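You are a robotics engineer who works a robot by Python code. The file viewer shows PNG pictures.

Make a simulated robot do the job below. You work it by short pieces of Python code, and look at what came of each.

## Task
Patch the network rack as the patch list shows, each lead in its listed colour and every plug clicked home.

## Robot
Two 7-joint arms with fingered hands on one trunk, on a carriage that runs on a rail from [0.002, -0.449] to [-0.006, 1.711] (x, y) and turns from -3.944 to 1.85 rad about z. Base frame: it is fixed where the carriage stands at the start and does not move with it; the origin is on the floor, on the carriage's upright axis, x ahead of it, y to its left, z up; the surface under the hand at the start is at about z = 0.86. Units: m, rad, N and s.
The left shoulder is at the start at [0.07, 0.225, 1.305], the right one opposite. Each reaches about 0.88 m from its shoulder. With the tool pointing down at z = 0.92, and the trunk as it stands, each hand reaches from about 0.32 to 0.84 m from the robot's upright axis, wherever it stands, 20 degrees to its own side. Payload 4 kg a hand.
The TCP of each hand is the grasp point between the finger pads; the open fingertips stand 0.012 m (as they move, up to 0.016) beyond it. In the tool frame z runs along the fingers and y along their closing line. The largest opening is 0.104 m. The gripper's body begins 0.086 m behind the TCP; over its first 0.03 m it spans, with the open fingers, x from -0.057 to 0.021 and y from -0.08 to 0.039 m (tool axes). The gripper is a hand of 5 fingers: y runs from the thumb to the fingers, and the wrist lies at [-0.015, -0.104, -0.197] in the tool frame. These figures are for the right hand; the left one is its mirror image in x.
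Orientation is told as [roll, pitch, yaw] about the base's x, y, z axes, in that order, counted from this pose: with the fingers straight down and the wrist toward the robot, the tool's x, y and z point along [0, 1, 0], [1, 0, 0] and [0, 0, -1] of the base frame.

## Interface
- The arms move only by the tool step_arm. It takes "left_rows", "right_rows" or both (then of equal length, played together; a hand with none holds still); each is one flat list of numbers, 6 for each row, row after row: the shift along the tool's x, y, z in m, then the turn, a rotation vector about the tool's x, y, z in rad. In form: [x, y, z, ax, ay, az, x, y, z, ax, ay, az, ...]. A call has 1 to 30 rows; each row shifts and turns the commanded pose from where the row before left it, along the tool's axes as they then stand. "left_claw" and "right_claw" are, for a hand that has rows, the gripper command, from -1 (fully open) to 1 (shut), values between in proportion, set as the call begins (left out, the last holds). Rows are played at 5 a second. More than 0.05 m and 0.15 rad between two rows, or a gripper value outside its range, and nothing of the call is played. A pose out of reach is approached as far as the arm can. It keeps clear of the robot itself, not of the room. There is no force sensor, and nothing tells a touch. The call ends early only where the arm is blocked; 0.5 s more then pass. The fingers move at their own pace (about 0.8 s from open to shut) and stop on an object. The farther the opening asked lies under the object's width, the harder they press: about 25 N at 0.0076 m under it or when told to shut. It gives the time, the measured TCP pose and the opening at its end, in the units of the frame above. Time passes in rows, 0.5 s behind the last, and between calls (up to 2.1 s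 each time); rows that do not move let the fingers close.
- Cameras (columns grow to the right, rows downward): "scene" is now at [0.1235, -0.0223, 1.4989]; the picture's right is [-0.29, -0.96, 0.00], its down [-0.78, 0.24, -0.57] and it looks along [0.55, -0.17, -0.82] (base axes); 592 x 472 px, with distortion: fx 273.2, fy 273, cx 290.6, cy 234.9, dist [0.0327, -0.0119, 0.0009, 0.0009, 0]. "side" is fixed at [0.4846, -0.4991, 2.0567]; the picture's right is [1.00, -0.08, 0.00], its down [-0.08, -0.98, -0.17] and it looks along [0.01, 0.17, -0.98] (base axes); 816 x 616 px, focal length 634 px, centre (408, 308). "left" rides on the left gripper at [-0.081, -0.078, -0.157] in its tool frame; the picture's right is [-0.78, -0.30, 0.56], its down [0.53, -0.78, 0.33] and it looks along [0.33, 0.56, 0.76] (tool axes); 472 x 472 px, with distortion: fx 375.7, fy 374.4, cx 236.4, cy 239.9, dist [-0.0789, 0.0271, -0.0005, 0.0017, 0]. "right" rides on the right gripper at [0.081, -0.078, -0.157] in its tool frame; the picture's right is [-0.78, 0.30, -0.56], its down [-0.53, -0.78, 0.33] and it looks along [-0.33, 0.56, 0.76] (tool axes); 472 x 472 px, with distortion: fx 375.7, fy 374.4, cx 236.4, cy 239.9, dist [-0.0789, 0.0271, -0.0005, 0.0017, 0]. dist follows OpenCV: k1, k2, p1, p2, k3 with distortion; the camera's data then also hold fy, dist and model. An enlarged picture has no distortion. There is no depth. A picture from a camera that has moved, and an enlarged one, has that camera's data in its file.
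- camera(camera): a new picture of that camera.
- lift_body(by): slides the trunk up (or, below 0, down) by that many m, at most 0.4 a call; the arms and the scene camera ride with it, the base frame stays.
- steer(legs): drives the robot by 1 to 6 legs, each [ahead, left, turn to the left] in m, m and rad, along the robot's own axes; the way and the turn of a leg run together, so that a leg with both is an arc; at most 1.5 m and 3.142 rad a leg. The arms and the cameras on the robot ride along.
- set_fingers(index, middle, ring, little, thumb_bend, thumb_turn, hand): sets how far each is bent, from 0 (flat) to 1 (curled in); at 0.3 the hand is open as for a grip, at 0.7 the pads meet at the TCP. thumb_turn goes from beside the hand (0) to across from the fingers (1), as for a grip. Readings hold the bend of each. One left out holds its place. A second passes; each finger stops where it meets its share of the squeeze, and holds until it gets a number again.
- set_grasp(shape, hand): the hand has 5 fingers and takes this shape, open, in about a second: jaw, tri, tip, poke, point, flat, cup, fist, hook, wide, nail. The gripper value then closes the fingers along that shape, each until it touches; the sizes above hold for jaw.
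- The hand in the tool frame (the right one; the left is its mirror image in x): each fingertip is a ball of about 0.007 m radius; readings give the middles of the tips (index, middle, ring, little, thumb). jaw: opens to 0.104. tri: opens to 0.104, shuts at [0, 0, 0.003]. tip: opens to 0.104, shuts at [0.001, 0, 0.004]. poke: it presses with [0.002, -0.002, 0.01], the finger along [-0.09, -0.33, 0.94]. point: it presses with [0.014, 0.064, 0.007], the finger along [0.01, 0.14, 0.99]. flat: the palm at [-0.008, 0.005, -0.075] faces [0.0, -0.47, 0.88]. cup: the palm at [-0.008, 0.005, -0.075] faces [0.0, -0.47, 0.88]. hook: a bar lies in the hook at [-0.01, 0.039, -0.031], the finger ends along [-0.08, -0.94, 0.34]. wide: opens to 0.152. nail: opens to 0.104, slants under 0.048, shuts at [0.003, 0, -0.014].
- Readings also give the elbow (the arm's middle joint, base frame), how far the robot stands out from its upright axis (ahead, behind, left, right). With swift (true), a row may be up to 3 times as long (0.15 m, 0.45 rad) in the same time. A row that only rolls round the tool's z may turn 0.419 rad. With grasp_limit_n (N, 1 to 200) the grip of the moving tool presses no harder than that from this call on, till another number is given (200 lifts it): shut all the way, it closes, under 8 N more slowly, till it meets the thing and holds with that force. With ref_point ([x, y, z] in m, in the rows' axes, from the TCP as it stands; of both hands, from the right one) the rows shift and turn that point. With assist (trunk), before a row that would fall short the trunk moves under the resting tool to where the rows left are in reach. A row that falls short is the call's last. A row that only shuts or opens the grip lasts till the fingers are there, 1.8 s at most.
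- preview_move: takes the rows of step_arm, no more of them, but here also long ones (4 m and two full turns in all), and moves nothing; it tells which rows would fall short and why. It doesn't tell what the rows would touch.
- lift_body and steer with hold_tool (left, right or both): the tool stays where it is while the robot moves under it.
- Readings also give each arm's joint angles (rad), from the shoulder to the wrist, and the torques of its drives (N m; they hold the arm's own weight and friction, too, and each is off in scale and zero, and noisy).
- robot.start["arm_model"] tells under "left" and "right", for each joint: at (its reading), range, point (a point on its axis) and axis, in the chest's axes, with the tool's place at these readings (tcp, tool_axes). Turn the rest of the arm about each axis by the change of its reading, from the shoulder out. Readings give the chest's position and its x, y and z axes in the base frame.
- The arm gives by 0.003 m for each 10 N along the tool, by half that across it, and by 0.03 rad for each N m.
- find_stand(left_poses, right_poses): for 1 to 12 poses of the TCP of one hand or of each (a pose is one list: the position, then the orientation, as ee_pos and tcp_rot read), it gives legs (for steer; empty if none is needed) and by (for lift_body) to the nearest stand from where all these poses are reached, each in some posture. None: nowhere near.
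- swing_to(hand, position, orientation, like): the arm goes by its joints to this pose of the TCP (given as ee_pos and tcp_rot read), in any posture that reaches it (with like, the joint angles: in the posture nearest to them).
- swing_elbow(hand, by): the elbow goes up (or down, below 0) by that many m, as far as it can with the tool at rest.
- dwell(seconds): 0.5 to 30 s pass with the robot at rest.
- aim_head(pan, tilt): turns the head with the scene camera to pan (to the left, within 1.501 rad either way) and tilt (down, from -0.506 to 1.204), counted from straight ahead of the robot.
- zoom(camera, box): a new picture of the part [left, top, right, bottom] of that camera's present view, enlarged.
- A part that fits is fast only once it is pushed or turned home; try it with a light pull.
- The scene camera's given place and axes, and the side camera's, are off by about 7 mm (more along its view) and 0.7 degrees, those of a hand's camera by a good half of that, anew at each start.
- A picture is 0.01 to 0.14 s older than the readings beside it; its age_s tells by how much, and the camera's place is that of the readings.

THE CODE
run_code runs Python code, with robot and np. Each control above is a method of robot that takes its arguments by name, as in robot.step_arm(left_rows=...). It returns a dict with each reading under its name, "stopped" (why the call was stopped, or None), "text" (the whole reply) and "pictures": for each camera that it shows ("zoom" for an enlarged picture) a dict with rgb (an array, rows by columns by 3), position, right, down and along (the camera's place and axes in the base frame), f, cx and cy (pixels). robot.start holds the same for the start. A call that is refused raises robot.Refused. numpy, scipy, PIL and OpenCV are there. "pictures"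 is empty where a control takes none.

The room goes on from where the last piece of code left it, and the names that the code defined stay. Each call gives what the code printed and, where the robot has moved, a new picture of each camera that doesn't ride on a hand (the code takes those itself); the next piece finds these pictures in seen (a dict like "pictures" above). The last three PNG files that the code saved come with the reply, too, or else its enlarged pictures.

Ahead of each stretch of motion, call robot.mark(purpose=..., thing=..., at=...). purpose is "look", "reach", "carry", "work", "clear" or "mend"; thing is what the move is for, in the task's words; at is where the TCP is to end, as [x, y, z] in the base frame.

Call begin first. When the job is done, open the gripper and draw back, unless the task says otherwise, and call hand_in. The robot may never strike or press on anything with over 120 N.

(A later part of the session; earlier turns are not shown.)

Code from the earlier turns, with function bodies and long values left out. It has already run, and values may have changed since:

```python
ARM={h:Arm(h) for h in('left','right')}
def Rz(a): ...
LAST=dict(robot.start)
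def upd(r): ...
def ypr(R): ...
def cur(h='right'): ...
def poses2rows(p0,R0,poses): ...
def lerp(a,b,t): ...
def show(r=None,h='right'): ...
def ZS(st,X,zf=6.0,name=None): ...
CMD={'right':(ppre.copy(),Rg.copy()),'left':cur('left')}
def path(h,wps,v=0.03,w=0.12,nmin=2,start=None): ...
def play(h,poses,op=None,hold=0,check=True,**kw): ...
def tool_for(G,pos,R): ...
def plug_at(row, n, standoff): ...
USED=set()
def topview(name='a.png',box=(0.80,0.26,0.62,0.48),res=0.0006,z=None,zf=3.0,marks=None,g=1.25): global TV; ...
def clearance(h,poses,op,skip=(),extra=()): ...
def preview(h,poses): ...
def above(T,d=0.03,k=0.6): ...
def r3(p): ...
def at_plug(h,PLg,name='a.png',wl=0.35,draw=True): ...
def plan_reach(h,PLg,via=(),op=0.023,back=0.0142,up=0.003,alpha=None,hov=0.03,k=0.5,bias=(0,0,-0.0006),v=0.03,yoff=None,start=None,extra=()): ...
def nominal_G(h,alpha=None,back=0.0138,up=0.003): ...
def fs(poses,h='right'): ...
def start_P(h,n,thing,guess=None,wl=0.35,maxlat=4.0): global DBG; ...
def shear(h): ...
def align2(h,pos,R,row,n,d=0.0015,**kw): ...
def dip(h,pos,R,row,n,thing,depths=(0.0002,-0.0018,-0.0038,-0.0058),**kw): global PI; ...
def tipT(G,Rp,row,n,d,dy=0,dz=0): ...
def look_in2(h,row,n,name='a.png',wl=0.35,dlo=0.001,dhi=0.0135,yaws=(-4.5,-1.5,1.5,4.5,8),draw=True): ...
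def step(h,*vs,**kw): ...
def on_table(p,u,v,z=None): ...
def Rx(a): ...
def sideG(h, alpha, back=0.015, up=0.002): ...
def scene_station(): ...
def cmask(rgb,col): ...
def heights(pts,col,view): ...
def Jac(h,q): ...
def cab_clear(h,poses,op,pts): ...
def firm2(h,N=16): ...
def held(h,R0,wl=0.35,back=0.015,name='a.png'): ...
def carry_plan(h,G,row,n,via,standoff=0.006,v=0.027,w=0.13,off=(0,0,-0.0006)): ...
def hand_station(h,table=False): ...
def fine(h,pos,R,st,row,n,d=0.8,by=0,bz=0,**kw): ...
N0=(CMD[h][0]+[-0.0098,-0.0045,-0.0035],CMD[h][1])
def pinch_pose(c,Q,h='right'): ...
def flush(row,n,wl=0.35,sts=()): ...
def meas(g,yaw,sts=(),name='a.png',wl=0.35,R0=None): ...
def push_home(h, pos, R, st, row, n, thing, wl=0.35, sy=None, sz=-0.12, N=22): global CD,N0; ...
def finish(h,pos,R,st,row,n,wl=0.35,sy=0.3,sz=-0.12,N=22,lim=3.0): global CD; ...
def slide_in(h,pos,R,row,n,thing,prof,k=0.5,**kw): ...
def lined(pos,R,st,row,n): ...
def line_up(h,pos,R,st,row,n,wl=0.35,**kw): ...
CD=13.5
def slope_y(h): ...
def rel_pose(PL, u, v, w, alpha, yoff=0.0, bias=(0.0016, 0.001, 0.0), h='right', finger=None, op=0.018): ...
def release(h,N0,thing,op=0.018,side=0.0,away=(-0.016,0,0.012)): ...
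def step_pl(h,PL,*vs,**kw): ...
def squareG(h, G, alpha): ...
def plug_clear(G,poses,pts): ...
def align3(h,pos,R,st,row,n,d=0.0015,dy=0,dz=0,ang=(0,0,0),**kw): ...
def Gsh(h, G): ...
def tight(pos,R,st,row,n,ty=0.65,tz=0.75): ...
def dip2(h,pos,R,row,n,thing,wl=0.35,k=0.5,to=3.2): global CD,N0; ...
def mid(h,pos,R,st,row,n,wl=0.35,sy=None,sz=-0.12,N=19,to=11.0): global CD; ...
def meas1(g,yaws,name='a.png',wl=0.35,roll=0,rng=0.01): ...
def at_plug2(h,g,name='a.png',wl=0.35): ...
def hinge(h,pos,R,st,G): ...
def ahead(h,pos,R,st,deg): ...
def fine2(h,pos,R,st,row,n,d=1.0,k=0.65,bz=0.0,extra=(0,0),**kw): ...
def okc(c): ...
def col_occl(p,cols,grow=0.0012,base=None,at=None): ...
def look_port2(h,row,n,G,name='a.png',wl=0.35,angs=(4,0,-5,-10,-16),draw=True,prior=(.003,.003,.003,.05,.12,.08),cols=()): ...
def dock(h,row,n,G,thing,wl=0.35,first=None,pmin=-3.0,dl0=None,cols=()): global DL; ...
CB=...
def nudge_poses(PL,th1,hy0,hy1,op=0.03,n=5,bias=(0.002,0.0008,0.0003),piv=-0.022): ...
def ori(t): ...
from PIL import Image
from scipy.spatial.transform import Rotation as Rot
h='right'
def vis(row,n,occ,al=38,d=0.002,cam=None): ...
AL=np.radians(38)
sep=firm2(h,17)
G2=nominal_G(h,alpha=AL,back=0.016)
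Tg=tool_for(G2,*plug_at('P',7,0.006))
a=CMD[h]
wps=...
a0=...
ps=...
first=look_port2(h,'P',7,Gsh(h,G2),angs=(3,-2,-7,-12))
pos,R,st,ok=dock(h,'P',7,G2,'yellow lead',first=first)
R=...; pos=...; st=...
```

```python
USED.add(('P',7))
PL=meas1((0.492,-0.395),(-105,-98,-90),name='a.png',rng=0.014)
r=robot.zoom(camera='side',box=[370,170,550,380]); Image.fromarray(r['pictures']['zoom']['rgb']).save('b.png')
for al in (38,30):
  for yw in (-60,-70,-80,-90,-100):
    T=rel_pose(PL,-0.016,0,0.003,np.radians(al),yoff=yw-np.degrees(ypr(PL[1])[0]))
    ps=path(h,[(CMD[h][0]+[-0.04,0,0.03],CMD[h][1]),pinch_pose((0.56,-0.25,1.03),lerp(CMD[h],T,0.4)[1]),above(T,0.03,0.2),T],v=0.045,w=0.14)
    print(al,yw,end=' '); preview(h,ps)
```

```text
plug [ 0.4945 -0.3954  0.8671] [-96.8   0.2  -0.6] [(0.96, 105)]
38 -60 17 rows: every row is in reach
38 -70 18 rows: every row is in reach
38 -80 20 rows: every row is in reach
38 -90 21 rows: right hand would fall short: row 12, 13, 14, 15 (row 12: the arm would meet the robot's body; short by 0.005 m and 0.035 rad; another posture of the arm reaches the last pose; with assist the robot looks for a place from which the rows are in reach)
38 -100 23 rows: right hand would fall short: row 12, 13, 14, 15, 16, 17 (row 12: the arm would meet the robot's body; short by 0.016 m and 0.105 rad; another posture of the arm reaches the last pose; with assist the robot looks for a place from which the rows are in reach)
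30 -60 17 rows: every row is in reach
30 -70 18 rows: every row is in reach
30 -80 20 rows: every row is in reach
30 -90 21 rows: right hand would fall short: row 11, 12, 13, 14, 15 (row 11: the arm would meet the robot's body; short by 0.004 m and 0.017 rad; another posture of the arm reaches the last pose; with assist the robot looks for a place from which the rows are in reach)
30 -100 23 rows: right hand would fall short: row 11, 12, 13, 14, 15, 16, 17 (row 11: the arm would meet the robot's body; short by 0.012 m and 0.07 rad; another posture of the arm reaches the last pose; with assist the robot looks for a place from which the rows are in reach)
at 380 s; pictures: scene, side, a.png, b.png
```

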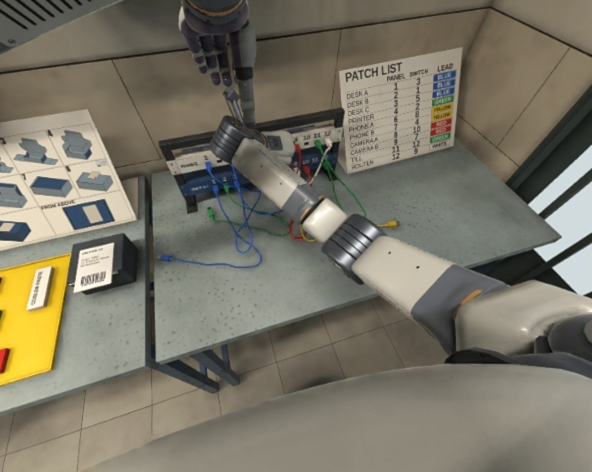

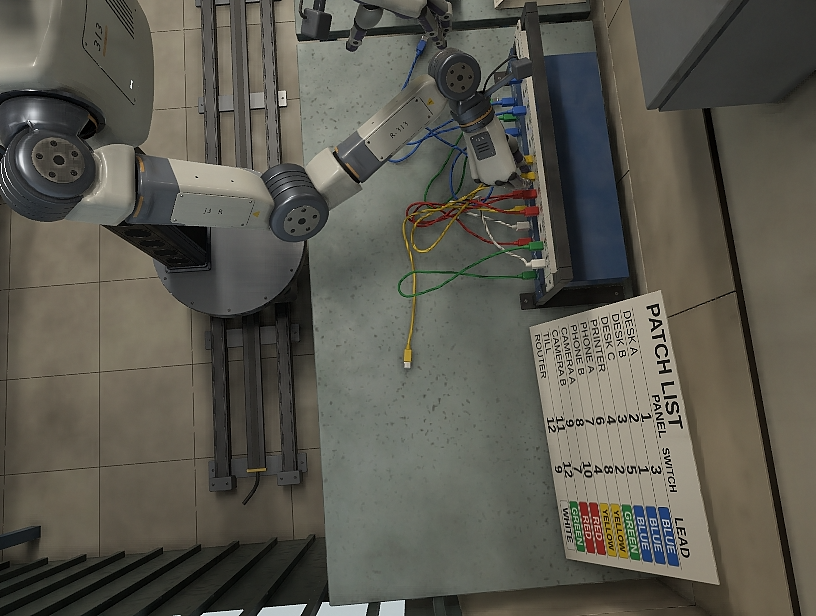

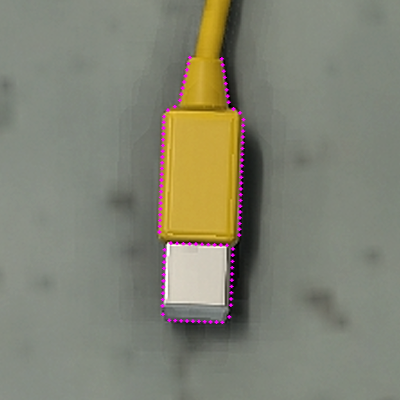

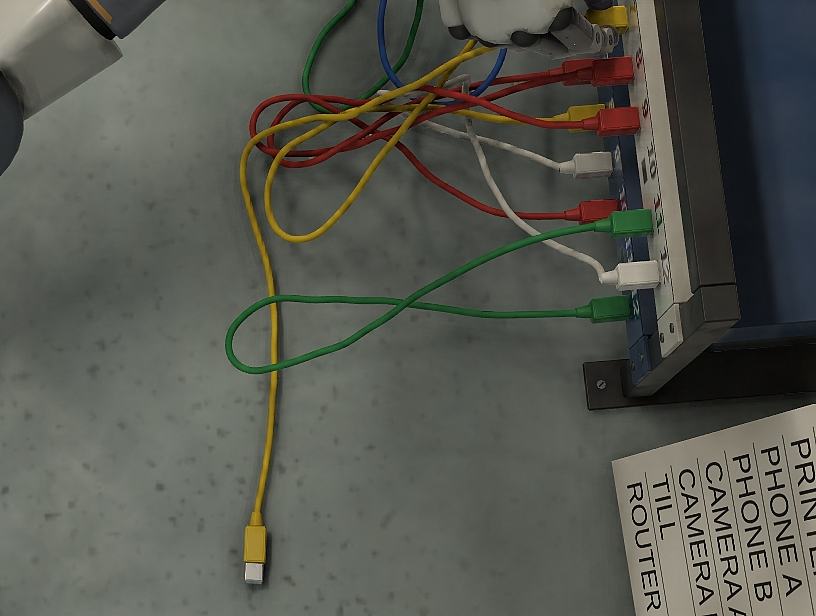

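```python
AL=np.radians(38)
Lq=(N0[0]+[-0.018,0.0,0.026],N0[1])
for via in ([((0.64,-0.16,1.055),0.05),((0.55,-0.33,1.01),0.5),((0.505,-0.385,0.93),0.9)],[((0.64,-0.17,1.055),0.05),((0.54,-0.37,1.0),0.55),((0.50,-0.39,0.925),0.92)]):
    ps=plan_reach(h,PL,via=via,alpha=AL,back=0.016,yoff=0.0,hov=0.022,k=0.0,op=0.022,bias=(0.001,0.0003,0),v=0.035,start=Lq)
    preview(h,[Lq]+ps)
print(fs([ps[-1]]))
```

```text
clearance {'table': (1.0, 20, 6)}
23 rows: every row is in reach
clearance {'table': (1.0, 20, 6)}
23 rows: every row is in reach
legs: [[0.0, 0.0, 0.262]]
by: -0.2
at 380 s; pictures: scene, side
```

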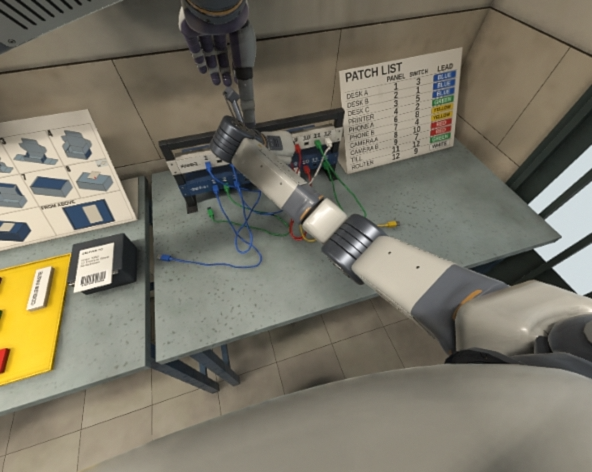

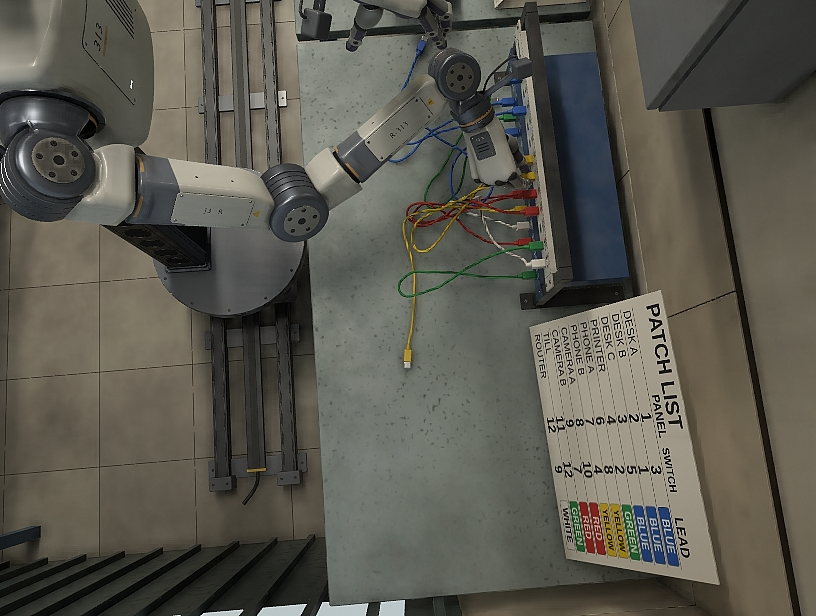

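```python
AL=np.radians(41)
ps=plan_reach(h,PL,via=[((0.64,-0.16,1.055),0.05),((0.55,-0.33,1.01),0.5),((0.505,-0.385,0.93),0.9)],alpha=AL,back=0.016,yoff=0.0,hov=0.022,k=0.0,op=0.023,bias=(0.0012,0.0,0),v=0.035,start=Lq)
t=robot.preview_move(right_rows=poses2rows(*CMD[h],[Lq]+ps))['text']; print(t.split('\n')[0])
if t.startswith('every row'):
    release(h,N0,'yellow lead',op=0.015,side=0.0005,away=(-0.018,0,0.026))
    robot.mark(purpose='reach',thing='yellow lead',at=r3(ps[-1][0]))
    play(h,ps,op=0.023)
    im=flush('P',7); Image.fromarray(im).save('b.png')
    pos,R,st=at_plug2(h,PL); show(h=h); print(okc(st['c']))
```

```text
clearance {'table': (1.0, 20, 6)}
right hand would fall short: row 23 (row 23: joint 7 at its end (1 is at the shoulder); short by 0.009 m and 0.0 rad; another posture of the arm reaches the last pose; with assist the robot looks for a place from which the rows are in reach)
at 380 s; pictures: scene, side
```

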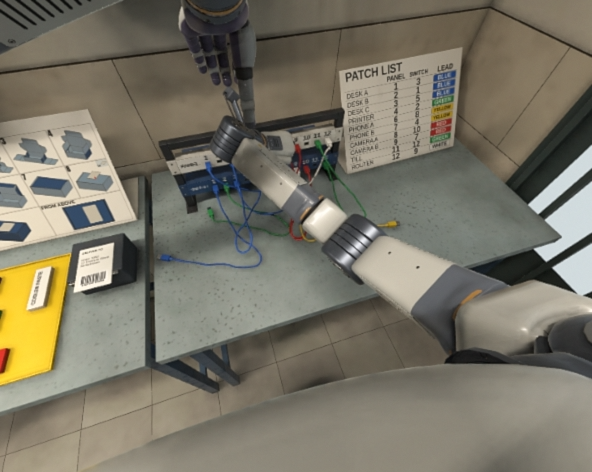

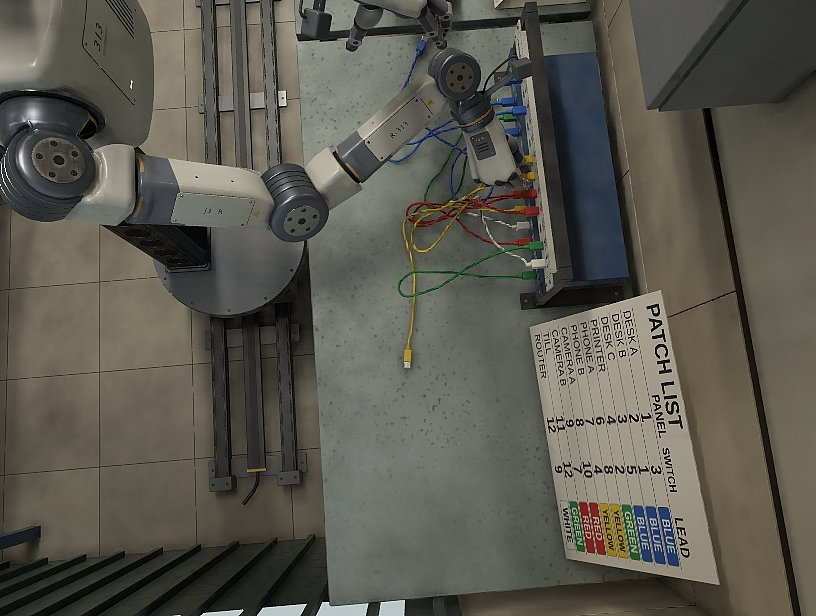

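```python
from scipy.optimize import minimize
RNG=np.array(robot.start['arm_model']['right']['range'])
def margin(T,y,hd=0.0,z=1.306,q0=None):
    C0=np.array([0,y,z]); Qc=Rz(hd); pt=Qc.T@(T[0]-C0); Rt=Qc.T@T[1]
    def eq(x):
        t,Rc,P,A=ARM['right'].fk(x[:7]); return np.r_[(t-pt)*5,Rot.from_matrix(Rc@Rt.T).as_rotvec()]
    def iq(x): return np.r_[x[:7]-RNG[:,0]-x[7],RNG[:,1]-x[:7]-x[7]]
    x0=np.r_[q0 if q0 is not None else [0.726,-0.1,0.1,0.8,-1.0,-1.9,2.9],0]
    o=minimize(lambda x:-x[7],x0,constraints=[dict(type='eq',fun=eq),dict(type='ineq',fun=iq)],method='SLSQP',options=dict(maxiter=200))
    return round(o.x[7],3),np.round(o.x[:7],2),round(np.abs(eq(o.x)).max(),4)
t,Rc,P,A=ARM['right'].fk(np.array(LAST['right_joint angles'])); print(t+LAST['chest position'],LAST['right_ee_pos'])
T=ps[-1]
for y in (0.06,0.10,0.14,0.18):
    for z in (1.306,1.25):
        print(y,z,margin(T,y,z=z))
for hd in (-0.15,0.15): print('hd',hd,margin(T,0.06,hd),margin(T,0.14,hd))
G4=nominal_G(h,alpha=AL,back=0.016); T4=tool_for(G4,*plug_at('S',4,-0.0145))
for y in (0.10,0.14,0.18): print('S4',y,margin(T4,y,q0=[0.7,0,-0.5,1.1,-0.55,-1.5,2.2]))
```

```text
[ 0.7247 -0.0963  1.019 ] [0.722, -0.1061, 1.0199]
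0.06 1.306 (np.float64(-0.027), array([ 0.86, -0.17,  0.95,  0.77, -1.57, -1.82,  3.03]), np.float64(0.0))
0.06 1.25 (np.float64(0.138), array([ 0.88, -0.24,  0.93,  0.97, -1.65, -1.87,  2.86]), np.float64(0.0))
0.1 1.306 (np.float64(-0.009), array([ 0.88, -0.08,  0.97,  0.71, -1.57, -1.79,  3.01]), np.float64(0.0))
0.1 1.25 (np.float64(0.162), array([ 0.89, -0.15,  0.93,  0.92, -1.62, -1.84,  2.84]), np.float64(0.0))
0.14 1.306 (np.float64(-0.013), array([ 0.91,  0.02,  1.  ,  0.6 , -1.57, -1.75,  3.01]), np.float64(0.0))
0.14 1.25 (np.float64(0.172), array([ 0.9 , -0.05,  0.91,  0.85, -1.57, -1.83,  2.83]), np.float64(0.0))
0.18 1.306 (np.float64(-0.055), array([ 0.96,  0.14,  1.02,  0.43, -1.57, -1.71,  3.06]), np.float64(0.0))
0.18 1.25 (np.float64(0.163), array([ 0.94,  0.05,  0.95,  0.74, -1.57, -1.78,  2.84]), np.float64(0.0))
hd -0.15 (np.float64(-0.236), array([ 0.99, -0.16,  0.92,  0.38, -1.57, -1.84,  3.24]), np.float64(0.0)) (np.float64(-49194344469055.31), array([ 1.17,  0.05,  2.6 ,  0.12, -3.2 , -1.71,  3.33]), np.float64(0.0909))
hd 0.15 (np.float64(0.096), array([ 0.78, -0.12,  1.04,  0.99, -1.57, -1.8 ,  2.91]), np.float64(0.0)) (np.float64(0.128), array([ 0.82,  0.06,  1.1 ,  0.85, -1.57, -1.72,  2.87]), np.float64(0.0))
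S4 0.1 (np.float64(0.426), array([ 0.86,  0.02, -0.97,  0.99, -0.23, -1.58,  2.56]), np.float64(0.0))
S4 0.14 (np.float64(0.465), array([ 0.77,  0.06, -0.79,  1.08, -0.37, -1.54,  2.44]), np.float64(0.0))
S4 0.18 (np.float64(0.509), array([ 0.71,  0.11, -0.67,  1.14, -0.42, -1.5 ,  2.35]), np.float64(0.0))
at 380 s; pictures: none, as the robot has not moved
```

```python
Tq=ps[-1]; Hq=(Tq[0]+[0,0,0.082],Tq[1])
ps=path(h,[(np.array(p),lerp(Lq,Tq,t)[1]) for p,t in [((0.64,-0.16,1.055),0.05),((0.55,-0.33,1.02),0.5)]]+[Hq],v=0.035,w=0.13,start=Lq)
t=robot.preview_move(right_rows=poses2rows(*CMD[h],[Lq]+ps))['text']; print(t.split('\n')[0]); print(clearance(h,ps,0.023))
if t.startswith('every row'):
    release(h,N0,'yellow lead',op=0.015,side=0.0005,away=(-0.018,0,0.026))
    robot.mark(purpose='reach',thing='yellow lead',at=r3(Tq[0]))
    play(h,ps,op=0.023)
    a0=CMD[h]; p0=cur(h)[0]; c0=LAST['chest position']
    r=upd(robot.lift_body(by=-0.052)); show(h=h); print(cur(h)[0]-p0,np.array(LAST['chest position'])-c0)
    im=flush('P',7); Image.fromarray(im).save('b.png')
    PL2=meas1(PL[0][:2],(-97,),name='a.png')
```

```text
every row is in reach
{}
right 2 rows; read-cmd mm [ 1.6 -2.  -0.2] mrad [ -0.3  -7.7 -12.7] gap 0.0058 t 380.5
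right 4 rows; read-cmd mm [ 1.6 -1.  -0.4] mrad [  0.9  -3.8 -13.9] gap 0.015 t 381.8
right 20 rows; read-cmd mm [-2.5  1.3 -2. ] mrad [  3.3  -2.4 -10.6] gap 0.0213 t 386.3
t 387.5 pos [0.4938, -0.3752, 0.9] rot [0.711, 0.002, 3.014] gap 0.0213 q [0.824, -0.197, 0.705, 1.026, -1.487, -2.011, 2.815] elbow [0.324, -0.1153, 1.0359] chest [-0.0006, 0.0591, 1.2544]
  tips [0.0012, 0.0174, 0.0045] [-0.0001, -0.019, 0.0038] bend [0.61, 0.93, 0.95, 0.96, 0.62, 1.0] tau [16.72, 0.55, -4.09, 5.09, -0.92, -0.11, -0.04]
[ 0.0009  0.0008 -0.0517] [ 0.0004 -0.001  -0.0498]
P 7 [12.71  0.13  0.1 ] [ 0.1 -0.2 -0.7] [(0.93, 80)]
plug [ 0.4943 -0.3954  0.8671] [-97.1   0.2   2. ] [(0.85, 105)]
at 387 s; pictures: scene, side, b.png, a.png
```

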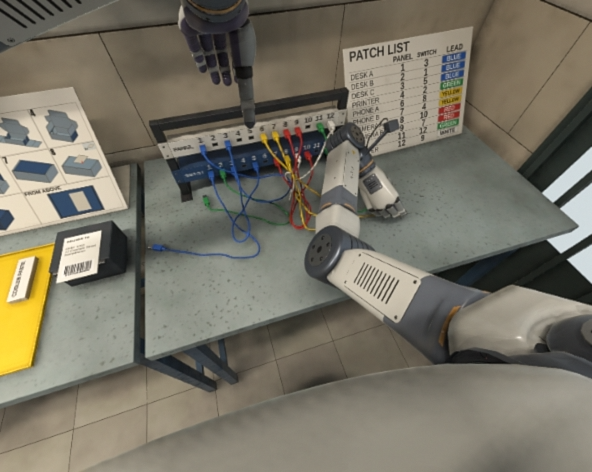

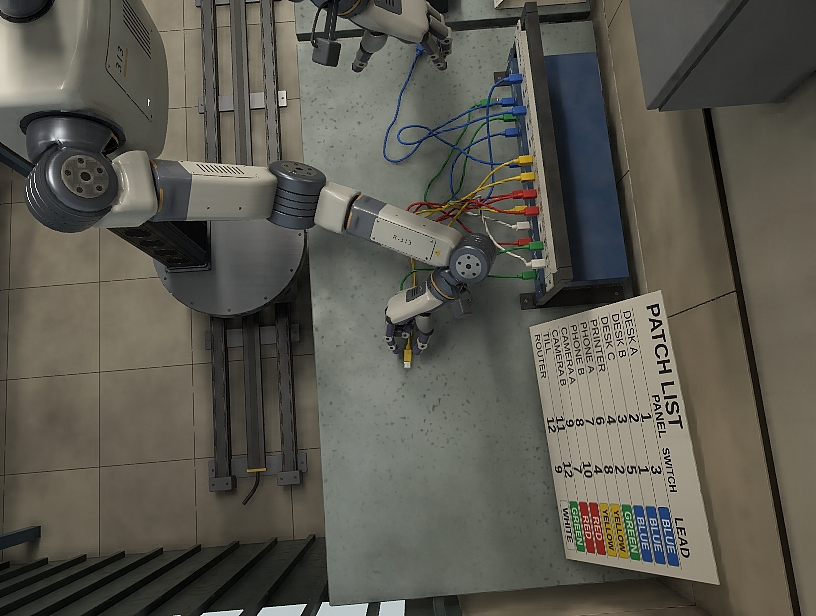

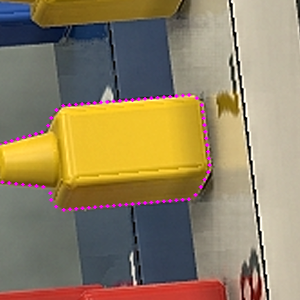

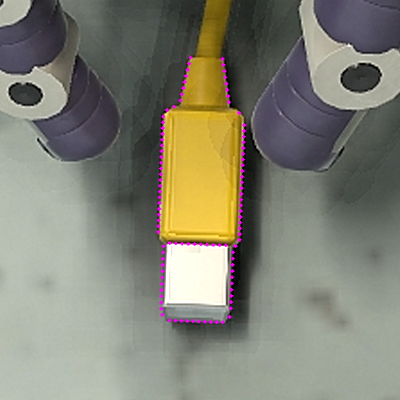

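```python
CMD[h]=(a0[0]+[0,0,-0.052],a0[1]); PL=PL2
pos,R,st=at_plug(h,PL,name='b.png'); c=st['c']
d=Rz(ypr(PL[1])[0])@(np.array([-0.016,0.002,0.003])-c); print(np.round(d*1e3,1),np.round((Tq[0]-CMD[h][0])*1e3,1))
d[2]=Tq[0][2]-CMD[h][0][2]+0.0008; d[:2]=np.clip(d[:2],-0.004,0.004)
T=(CMD[h][0]+d,CMD[h][1])
robot.mark(purpose='reach',thing='yellow lead',at=r3(T[0]))
play(h,[lerp(CMD[h],T,0.45),lerp(CMD[h],T,0.85),T])
pos,R,st=at_plug2(h,PL); show(h=h); print(okc(st['c']))
```

```text
ports 0 None | pinch centre in plug frame mm [-18.8  -1.   30.4] yaw diff -0.7 moved [ 0.   1.3 -0.2] [(0.86, 63)] hand [-1.4   2.99 -2.09] [ 5.1 -1.8 -9.1]
[  2.7  -3.1 -27.4] [  0.  -0. -30.]
right 3 rows; read-cmd mm [-2.1  2.2 -0.6] mrad [ 2.1 -4.3 -6.6] gap 0.0218 t 388.5
side fit [ 0.4945 -0.3954  0.8672] [-96.6   0.   -0.1] [(0.88, 104)]
ports 0 None | pinch centre in plug frame mm [-15.6   1.3   1. ] yaw diff -0.7 moved [ 0.1 -1.3 -0.1] [(0.87, 112)] hand [-2.44  1.22 -2.34] [ 1.2 -5.2 -7.8]
t 388.5 pos [0.496, -0.3782, 0.8719] rot [0.713, 0.004, 3.016] gap 0.0218 q [0.805, -0.15, 0.668, 0.929, -1.391, -1.998, 2.904] elbow [0.3235, -0.1292, 1.0299] chest [-0.0007, 0.0595, 1.2546]
  tips [0.0012, 0.0174, 0.0045] [0.0008, -0.0191, 0.0031] bend [0.61, 0.93, 0.95, 0.96, 0.62, 1.0] tau [15.63, 0.26, -3.28, 5.16, -0.49, -0.23, -0.26]
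False
at 389 s; pictures: scene, side, b.png, a.png
```

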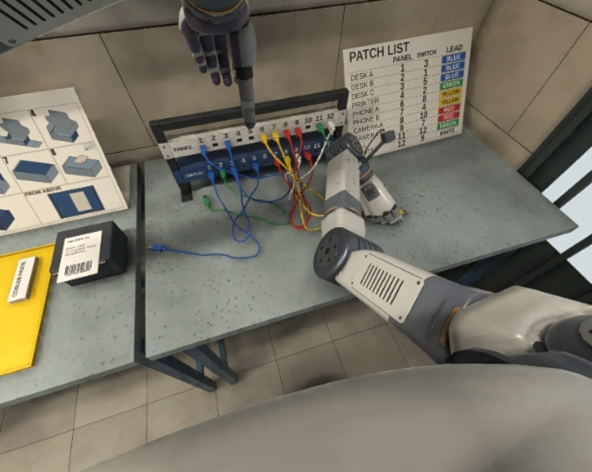

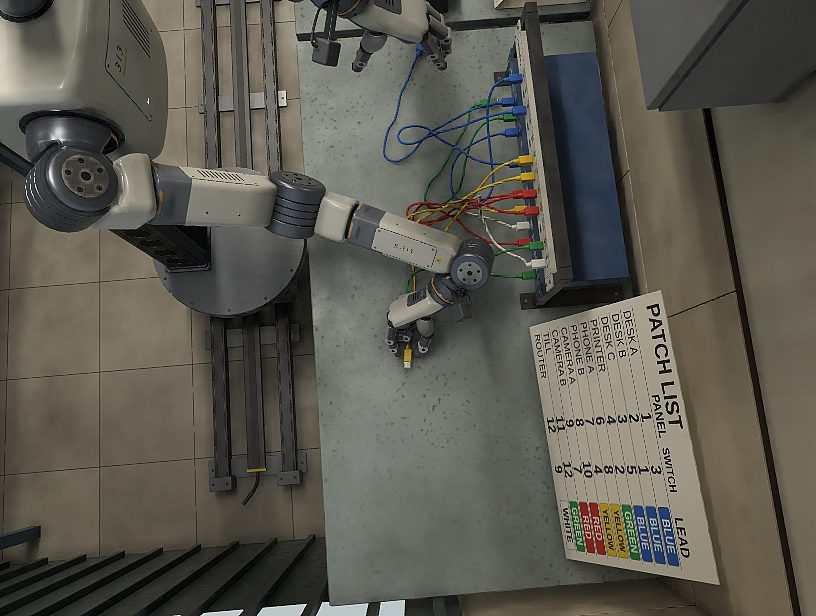

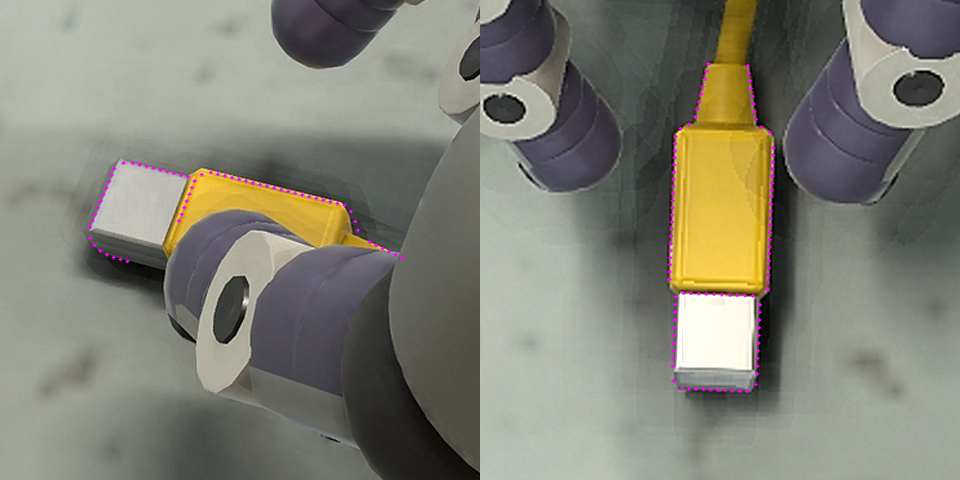

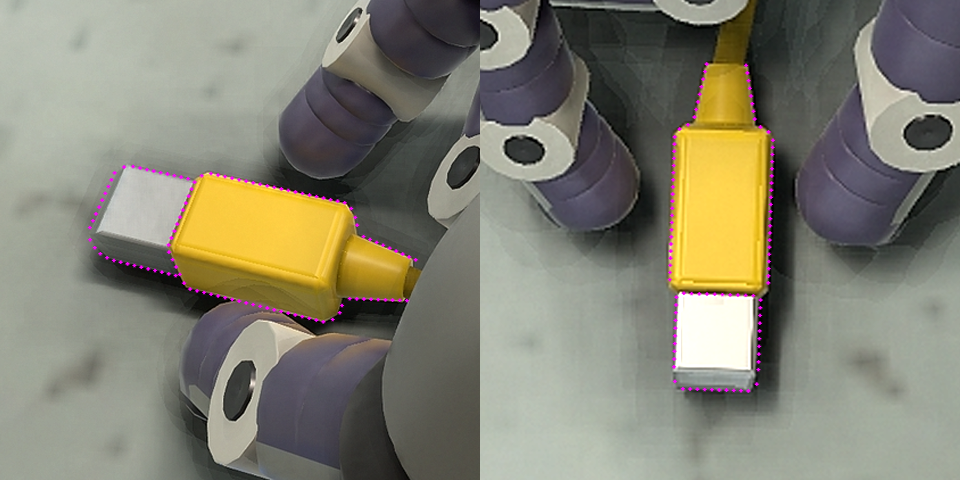

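```python
sep=firm2(h,17)
im=topview('a.png',box=(0.82,0.16,0.40,0.40),res=0.0005,zf=4.0)
r=robot.zoom(camera='scene',box=[180,110,320,260]); Image.fromarray(r['pictures']['zoom']['rgb']).save('b.png')
```

```text
right 1 rows; read-cmd mm [-1.9  3.1 -0.7] mrad [  2.2  -3.3 -11.6] gap 0.0044 t 389.3
t 389.8 pos [0.4962, -0.3787, 0.8706] rot [0.713, 0.003, 3.013] gap 0.0092 q [0.805, -0.15, 0.668, 0.929, -1.391, -1.998, 2.904] elbow [0.3205, -0.1292, 1.0297] chest [-0.0004, 0.0593, 1.2545]
  tips [0.002, 0.0097, 0.0033] [0.0009, -0.0135, 0.0025] bend [0.68, 0.95, 0.98, 0.99, 0.66, 1.0] tau [15.08, 0.42, -2.94, 5.01, -0.66, -0.38, -0.16]
sep 23.2 shear 2.7
at 390 s; pictures: scene, side, a.png, b.png
```

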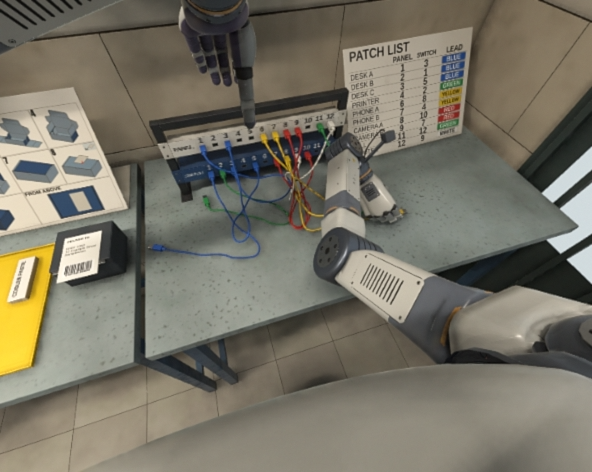

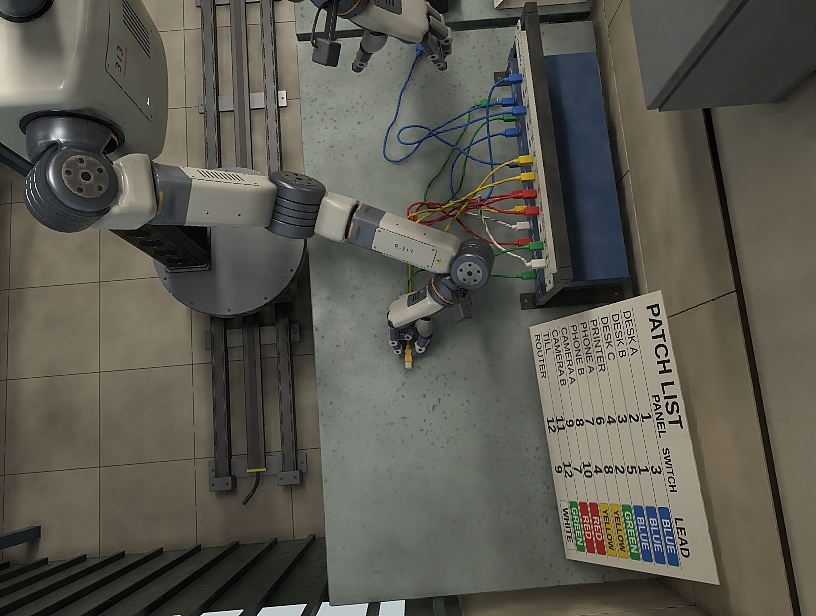

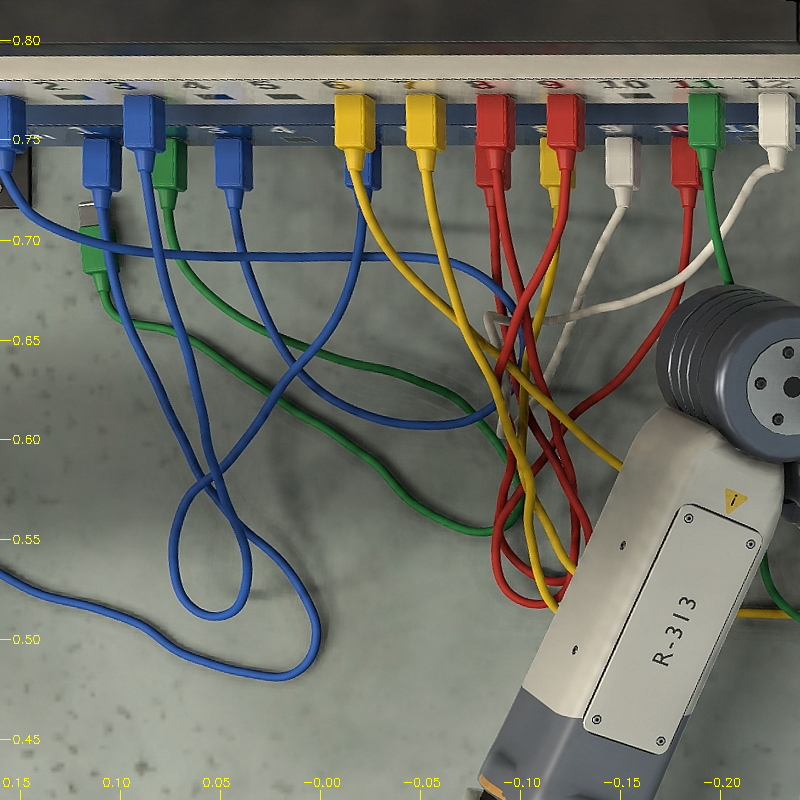

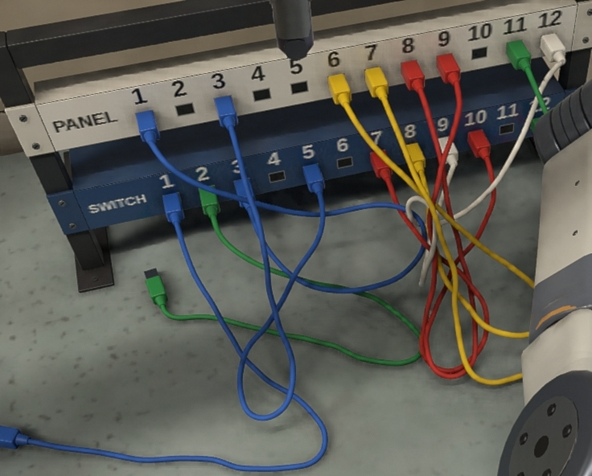

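```python
sst=scene_station(); print(len(sst['ports']),sst.get('rms'))
view=ZS(sst,np.array([0.62,0.0,0.94]),3.6)
print('P1'); heights([(20,205),(60,235),(110,247),(200,256),(280,256),(330,256),(400,257),(460,263),(505,288)],'blue',view)
print('P3'); heights([(149,200),(158,270),(180,330),(198,400),(210,460),(232,510),(247,570),(218,616),(176,570),(185,500)],'blue',view)
print('S5'); heights([(361,230),(350,290),(320,345),(270,410),(235,460)],'blue',view)
print('S3'); heights([(238,230),(255,300),(280,350),(340,408),(420,426),(490,412)],'blue',view)
print('P7'); heights([(432,200),(445,270),(475,350),(505,420),(528,500),(540,580)],'yellow',view)
print('P6'); heights([(365,200),(400,260),(440,305)],'yellow',view)
Image.fromarray(view['rgb']).save('a.png')
```

```text
7 0.17879373938803203
P1
(20, 205) [0.691 0.074 1.01 ]
(60, 235) [0.685 0.077 0.971] [0.68  0.062 0.999]
(110, 247) [0.687 0.078 0.925] [0.677 0.047 0.985] [0.666 0.017 1.044]
(200, 256) [0.676 0.016 0.964]
(280, 256) [0.689 0.012 0.891] [ 0.68  -0.011  0.942] [ 0.672 -0.031  0.988]
(330, 256) [ 0.694 -0.001  0.863] [ 0.682 -0.03   0.932] [ 0.677 -0.041  0.959] [ 0.676 -0.045  0.968]
(400, 257) [ 0.682 -0.061  0.926]
(460, 263) [ 0.679 -0.09   0.927]
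(505, 288)
P3
(149, 200) [0.718 0.08  0.883] [0.703 0.042 0.959] [0.693 0.017 1.011]
(158, 270) [0.683 0.076 0.883] [0.667 0.028 0.979] [0.665 0.022 0.991] [0.663 0.017 1.003]
(180, 330) [0.654 0.067 0.878] [0.639 0.017 0.983] [0.638 0.012 0.993]
(198, 400) [0.62  0.059 0.876] [0.609 0.015 0.97 ] [ 0.604 -0.005  1.012] [ 0.6   -0.022  1.048]
(210, 460) [0.589 0.05  0.884] [0.584 0.02  0.947] [0.581 0.006 0.977] [ 0.577 -0.019  1.029] [ 0.575 -0.027  1.046]
(232, 510) [0.565 0.041 0.879] [0.561 0.018 0.928] [ 0.558 -0.006  0.981] [ 0.554 -0.037  1.047]
(247, 570) [0.535 0.04  0.864] [0.534 0.027 0.894] [0.533 0.018 0.913] [ 0.53  -0.021  0.999]
(218, 616) [0.511 0.039 0.899] [0.511 0.026 0.925] [0.511 0.019 0.94 ] [ 0.509 -0.019  1.022]
(176, 570) [0.534 0.06  0.897] [0.533 0.044 0.93 ] [0.531 0.021 0.978] [0.529 0.001 1.018] [ 0.528 -0.012  1.045]
(185, 500) [0.567 0.048 0.912] [0.563 0.02  0.97 ] [0.561 0.007 0.998] [ 0.558 -0.017  1.047]
S5
(361, 230) [ 0.697 -0.038  0.915] [ 0.695 -0.044  0.929]
(350, 290) [ 0.677 -0.011  0.862] [ 0.669 -0.031  0.91 ] [ 0.664 -0.045  0.944]
(320, 345) [ 0.645 -0.009  0.894] [ 0.638 -0.029  0.94 ] [ 0.634 -0.042  0.972]
(270, 410) [0.613 0.018 0.888] [ 0.606 -0.012  0.955] [ 0.602 -0.03   0.996] [ 0.601 -0.033  1.003]
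(235, 460) [0.591 0.047 0.863] [0.586 0.019 0.923] [ 0.582 -0.     0.965] [ 0.577 -0.027  1.024]
S3
(238, 230) [0.694 0.015 0.93 ] [0.692 0.008 0.944]
(255, 300) [0.663 0.013 0.916] [ 0.656 -0.009  0.964] [ 0.649 -0.028  1.007]
(280, 350) [0.644 0.018 0.878] [0.639 0.001 0.915] [ 0.631 -0.027  0.978] [ 0.629 -0.035  0.996]
(340, 408) [ 0.612 -0.026  0.911] [ 0.602 -0.064  1.002]
(420, 426) [ 0.603 -0.065  0.912]
(490, 412) [ 0.608 -0.105  0.929]
P7
(432, 200) [ 0.7   -0.094  0.973] [ 0.693 -0.107  1.009]
(445, 270) [ 0.667 -0.102  0.978] [ 0.664 -0.11   1.   ]
(475, 350) [ 0.631 -0.117  0.981]
(505, 420) [ 0.601 -0.122  0.957] [ 0.6   -0.128  0.974]
(528, 500) [ 0.566 -0.123  0.93 ] [ 0.563 -0.139  0.977]
(540, 580) [ 0.529 -0.118  0.896] [ 0.528 -0.13   0.931] [ 0.526 -0.149  0.99 ]
P6
(365, 200) [ 0.693 -0.078  1.01 ] [ 0.686 -0.093  1.046]
(400, 260) [ 0.669 -0.089  0.997] [ 0.663 -0.101  1.029]
(440, 305) [ 0.65  -0.102  0.985] [ 0.647 -0.11   1.006]
at 390 s; pictures: a.png
```

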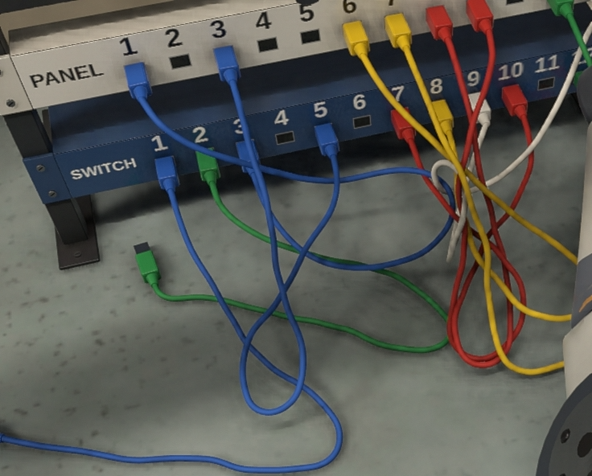

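```python
CB['P1']=[[0.703,0.079,1.015],[0.691,0.074,1.01],[0.68,0.062,0.999],[0.677,0.047,0.985],[0.676,0.016,0.964],[0.68,-0.011,0.942],[0.682,-0.03,0.932],[0.682,-0.061,0.926],[0.679,-0.09,0.927]]
CB['P3']=[[0.703,0.017,1.015],[0.693,0.017,1.011],[0.663,0.017,1.003],[0.639,0.017,0.983],[0.609,0.015,0.97],[0.584,0.02,0.947],[0.561,0.018,0.928],[0.533,0.018,0.913],[0.511,0.039,0.899],[0.534,0.06,0.897],[0.567,0.048,0.9],[0.613,0.018,0.888],[0.645,-0.009,0.894],[0.669,-0.031,0.91],[0.695,-0.044,0.929]]
CB['P6']=[[0.703,-0.076,1.015],[0.693,-0.078,1.01],[0.669,-0.089,0.997],[0.65,-0.102,0.985],[0.596,-0.162,0.955]]
CB['P7']=[[0.703,-0.106,1.015],[0.693,-0.107,1.009],[0.664,-0.11,1.0],[0.631,-0.117,0.981],[0.601,-0.122,0.957],[0.566,-0.123,0.93]]
G2=nominal_G(h,alpha=AL,back=0.016)
Tg=tool_for(G2,*plug_at('S',4,0.006)); a=CMD[h]
for via in ([((0.465,-0.378,0.884),0.15),((0.44,-0.335,0.915),0.45),((0.46,-0.25,0.985),0.8),((0.52,-0.165,1.03),1.0)],):
    wps=[pinch_pose(p,lerp(a,Tg,t)[1]) for p,t in via]
    ps=path(h,wps,v=0.035,w=0.135); preview(h,ps); print(clearance(h,ps,0.01))
```

```text
18 rows: every row is in reach
{'table': (4.5, 0, 6)}
at 390 s; pictures: scene, side
```

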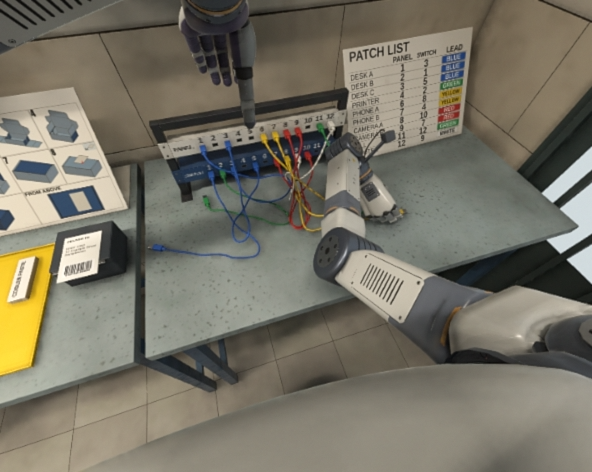

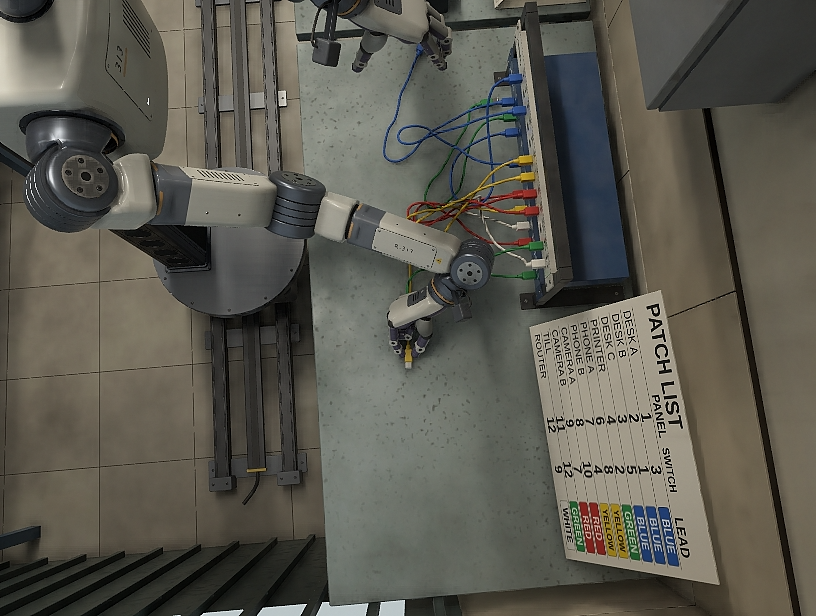

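```python
robot.mark(purpose='carry',thing='yellow lead',at=r3(Tg[0]))
play(h,ps); show(h=h)
r=robot.zoom(camera='side',box=[310,110,560,340]); Image.fromarray(r['pictures']['zoom']['rgb']).save('a.png')
```

```text
right 18 rows; read-cmd mm [-1.4  0.5 -0.8] mrad [  1.   -6.4 -13.8] gap 0.0078 t 394.1
t 394.1 pos [0.5167, -0.1669, 1.0308] rot [0.722, 0.001, -1.582] gap 0.0078 q [0.288, -0.016, -0.37, 2.189, -0.826, -1.918, 1.679] elbow [0.1771, -0.1559, 0.9328] chest [-0.0002, 0.059, 1.2539]
  tips [0.0007, 0.0104, 0.0035] [0.0009, -0.0135, 0.0025] bend [0.66, 1.0, 1.0, 1.0, 0.66, 1.0] tau [9.36, -2.33, -0.49, 5.61, -0.69, 0.8, -0.15]
at 394 s; pictures: scene, side, a.png
```

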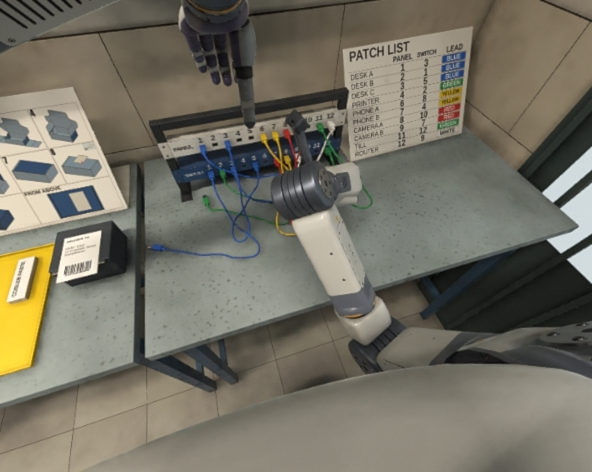

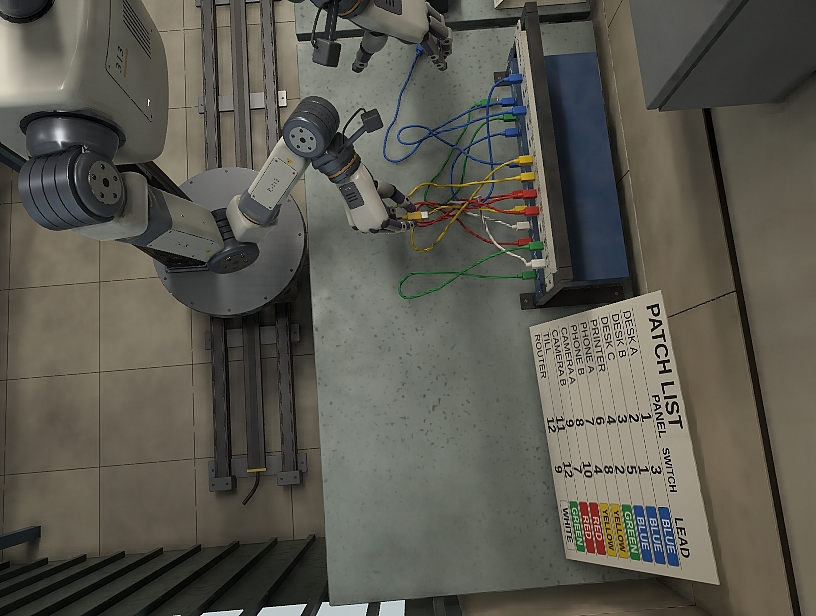

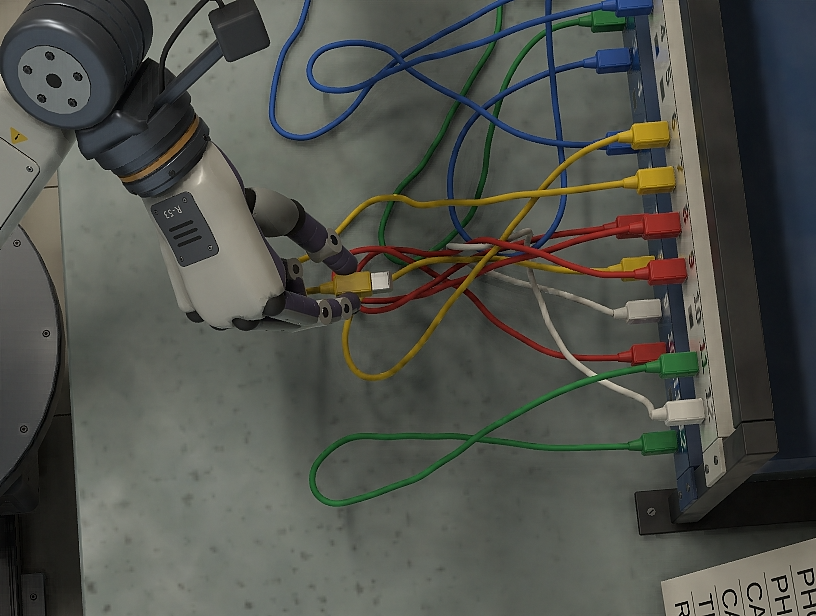

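```python
a0=CMD[h]; p0=cur(h)[0]; c0=np.array(LAST['chest position'])
r=upd(robot.steer(legs=[[0,0.10,0]])); print(r['robot x, y, heading']); show(h=h); dp=cur(h)[0]-p0; dc=np.array(LAST['chest position'])-c0; print(dp,dc)
CMD[h]=(a0[0]+[0,0.5*(dp[1]+dc[1])+0.0005,0],a0[1])
via=[((0.60,-0.05,1.022),1.0),((0.668,-0.036,0.99),1.0),((0.697,-0.024,0.958),1.0)]
ps=carry_plan(h,G2,'S',4,via,standoff=0.0065,off=(0.0008,0.0012,0.0),v=0.027)
preview(h,ps+[(ps[-1][0]+[0.03,0,0],ps[-1][1])]); print(clearance(h,ps,0.010))
for k in ('P1','P3','P6'): print(k,cab_clear(h,ps,0.010,CB[k]),plug_clear(G2,ps,CB[k]))
for p,Q in ps: print(np.round(p,3))
```

```text
[0.001, 0.1624, -0.015]
t 396.1 pos [0.5165, -0.0688, 1.0307] rot [0.722, -0.001, -1.582] gap 0.0078 q [0.286, -0.014, -0.37, 2.19, -0.824, -1.916, 1.679] elbow [0.1777, -0.0557, 0.9322] chest [-0.0007, 0.159, 1.2538]
  tips [0.0013, 0.0101, 0.0039] [0.0028, -0.0135, 0.0036] bend [0.66, 1.0, 1.0, 1.0, 0.66, 1.0] tau [9.98, -1.53, -0.39, 5.2, -0.68, 0.83, -0.11]
[-0.0002  0.0981 -0.0001] [-0.0005  0.1    -0.0001]
13 rows: every row is in reach
{'S3b': (4.0, 11, 6), 'S5b': (4.3, 11, 1), 'S3': (5.3, 11, 6), 'S5': (7.6, 10, 0)}
P1 [(162, 6, -67), (147, 6, -66), (130, 6, -64), (111, 6, -61), (91, 6, -57), (70, 6, -48), (49, 6, -42), (32, 6, -33), (18, 6, -21), (7, 7, -14), (-2, 8, -8), (-10, 9, -3)] [146, 132, 116, 98, 81, 64, 50, 37, 22, 10, 10, 12]
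P3 [(107, 6, -63), (96, 6, -60), (83, 6, -57), (70, 6, -54), (59, 6, -43), (45, 6, -20), (30, 7, -18), (19, 7, -1), (4, 9, -6), (-1, 10, -16), (-15, 10, -6), (-17, 10, 2)] [99, 90, 81, 72, 62, 53, 49, 46, 32, 19, 16, 19]
P6 [(112, 0, -58), (101, 0, -53), (87, 0, -47), (72, 0, -39), (56, 0, -31), (39, 0, -16), (24, 1, -14), (18, 1, 3), (13, 3, 0), (20, 3, 17), (29, 4, 11), (37, 4, 21)] [96, 85, 71, 58, 44, 34, 29, 37, 51, 65, 80, 91]
[ 0.529 -0.066  1.031]
[ 0.545 -0.063  1.031]
[ 0.564 -0.059  1.029]
[ 0.585 -0.055  1.026]
[ 0.607 -0.051  1.022]
[ 0.63  -0.046  1.013]
[ 0.652 -0.042  1.001]
[ 0.67  -0.037  0.988]
[ 0.687 -0.032  0.973]
[ 0.696 -0.026  0.958]
[ 0.7   -0.019  0.945]
[ 0.701 -0.013  0.935]
at 396 s; pictures: scene, side
```

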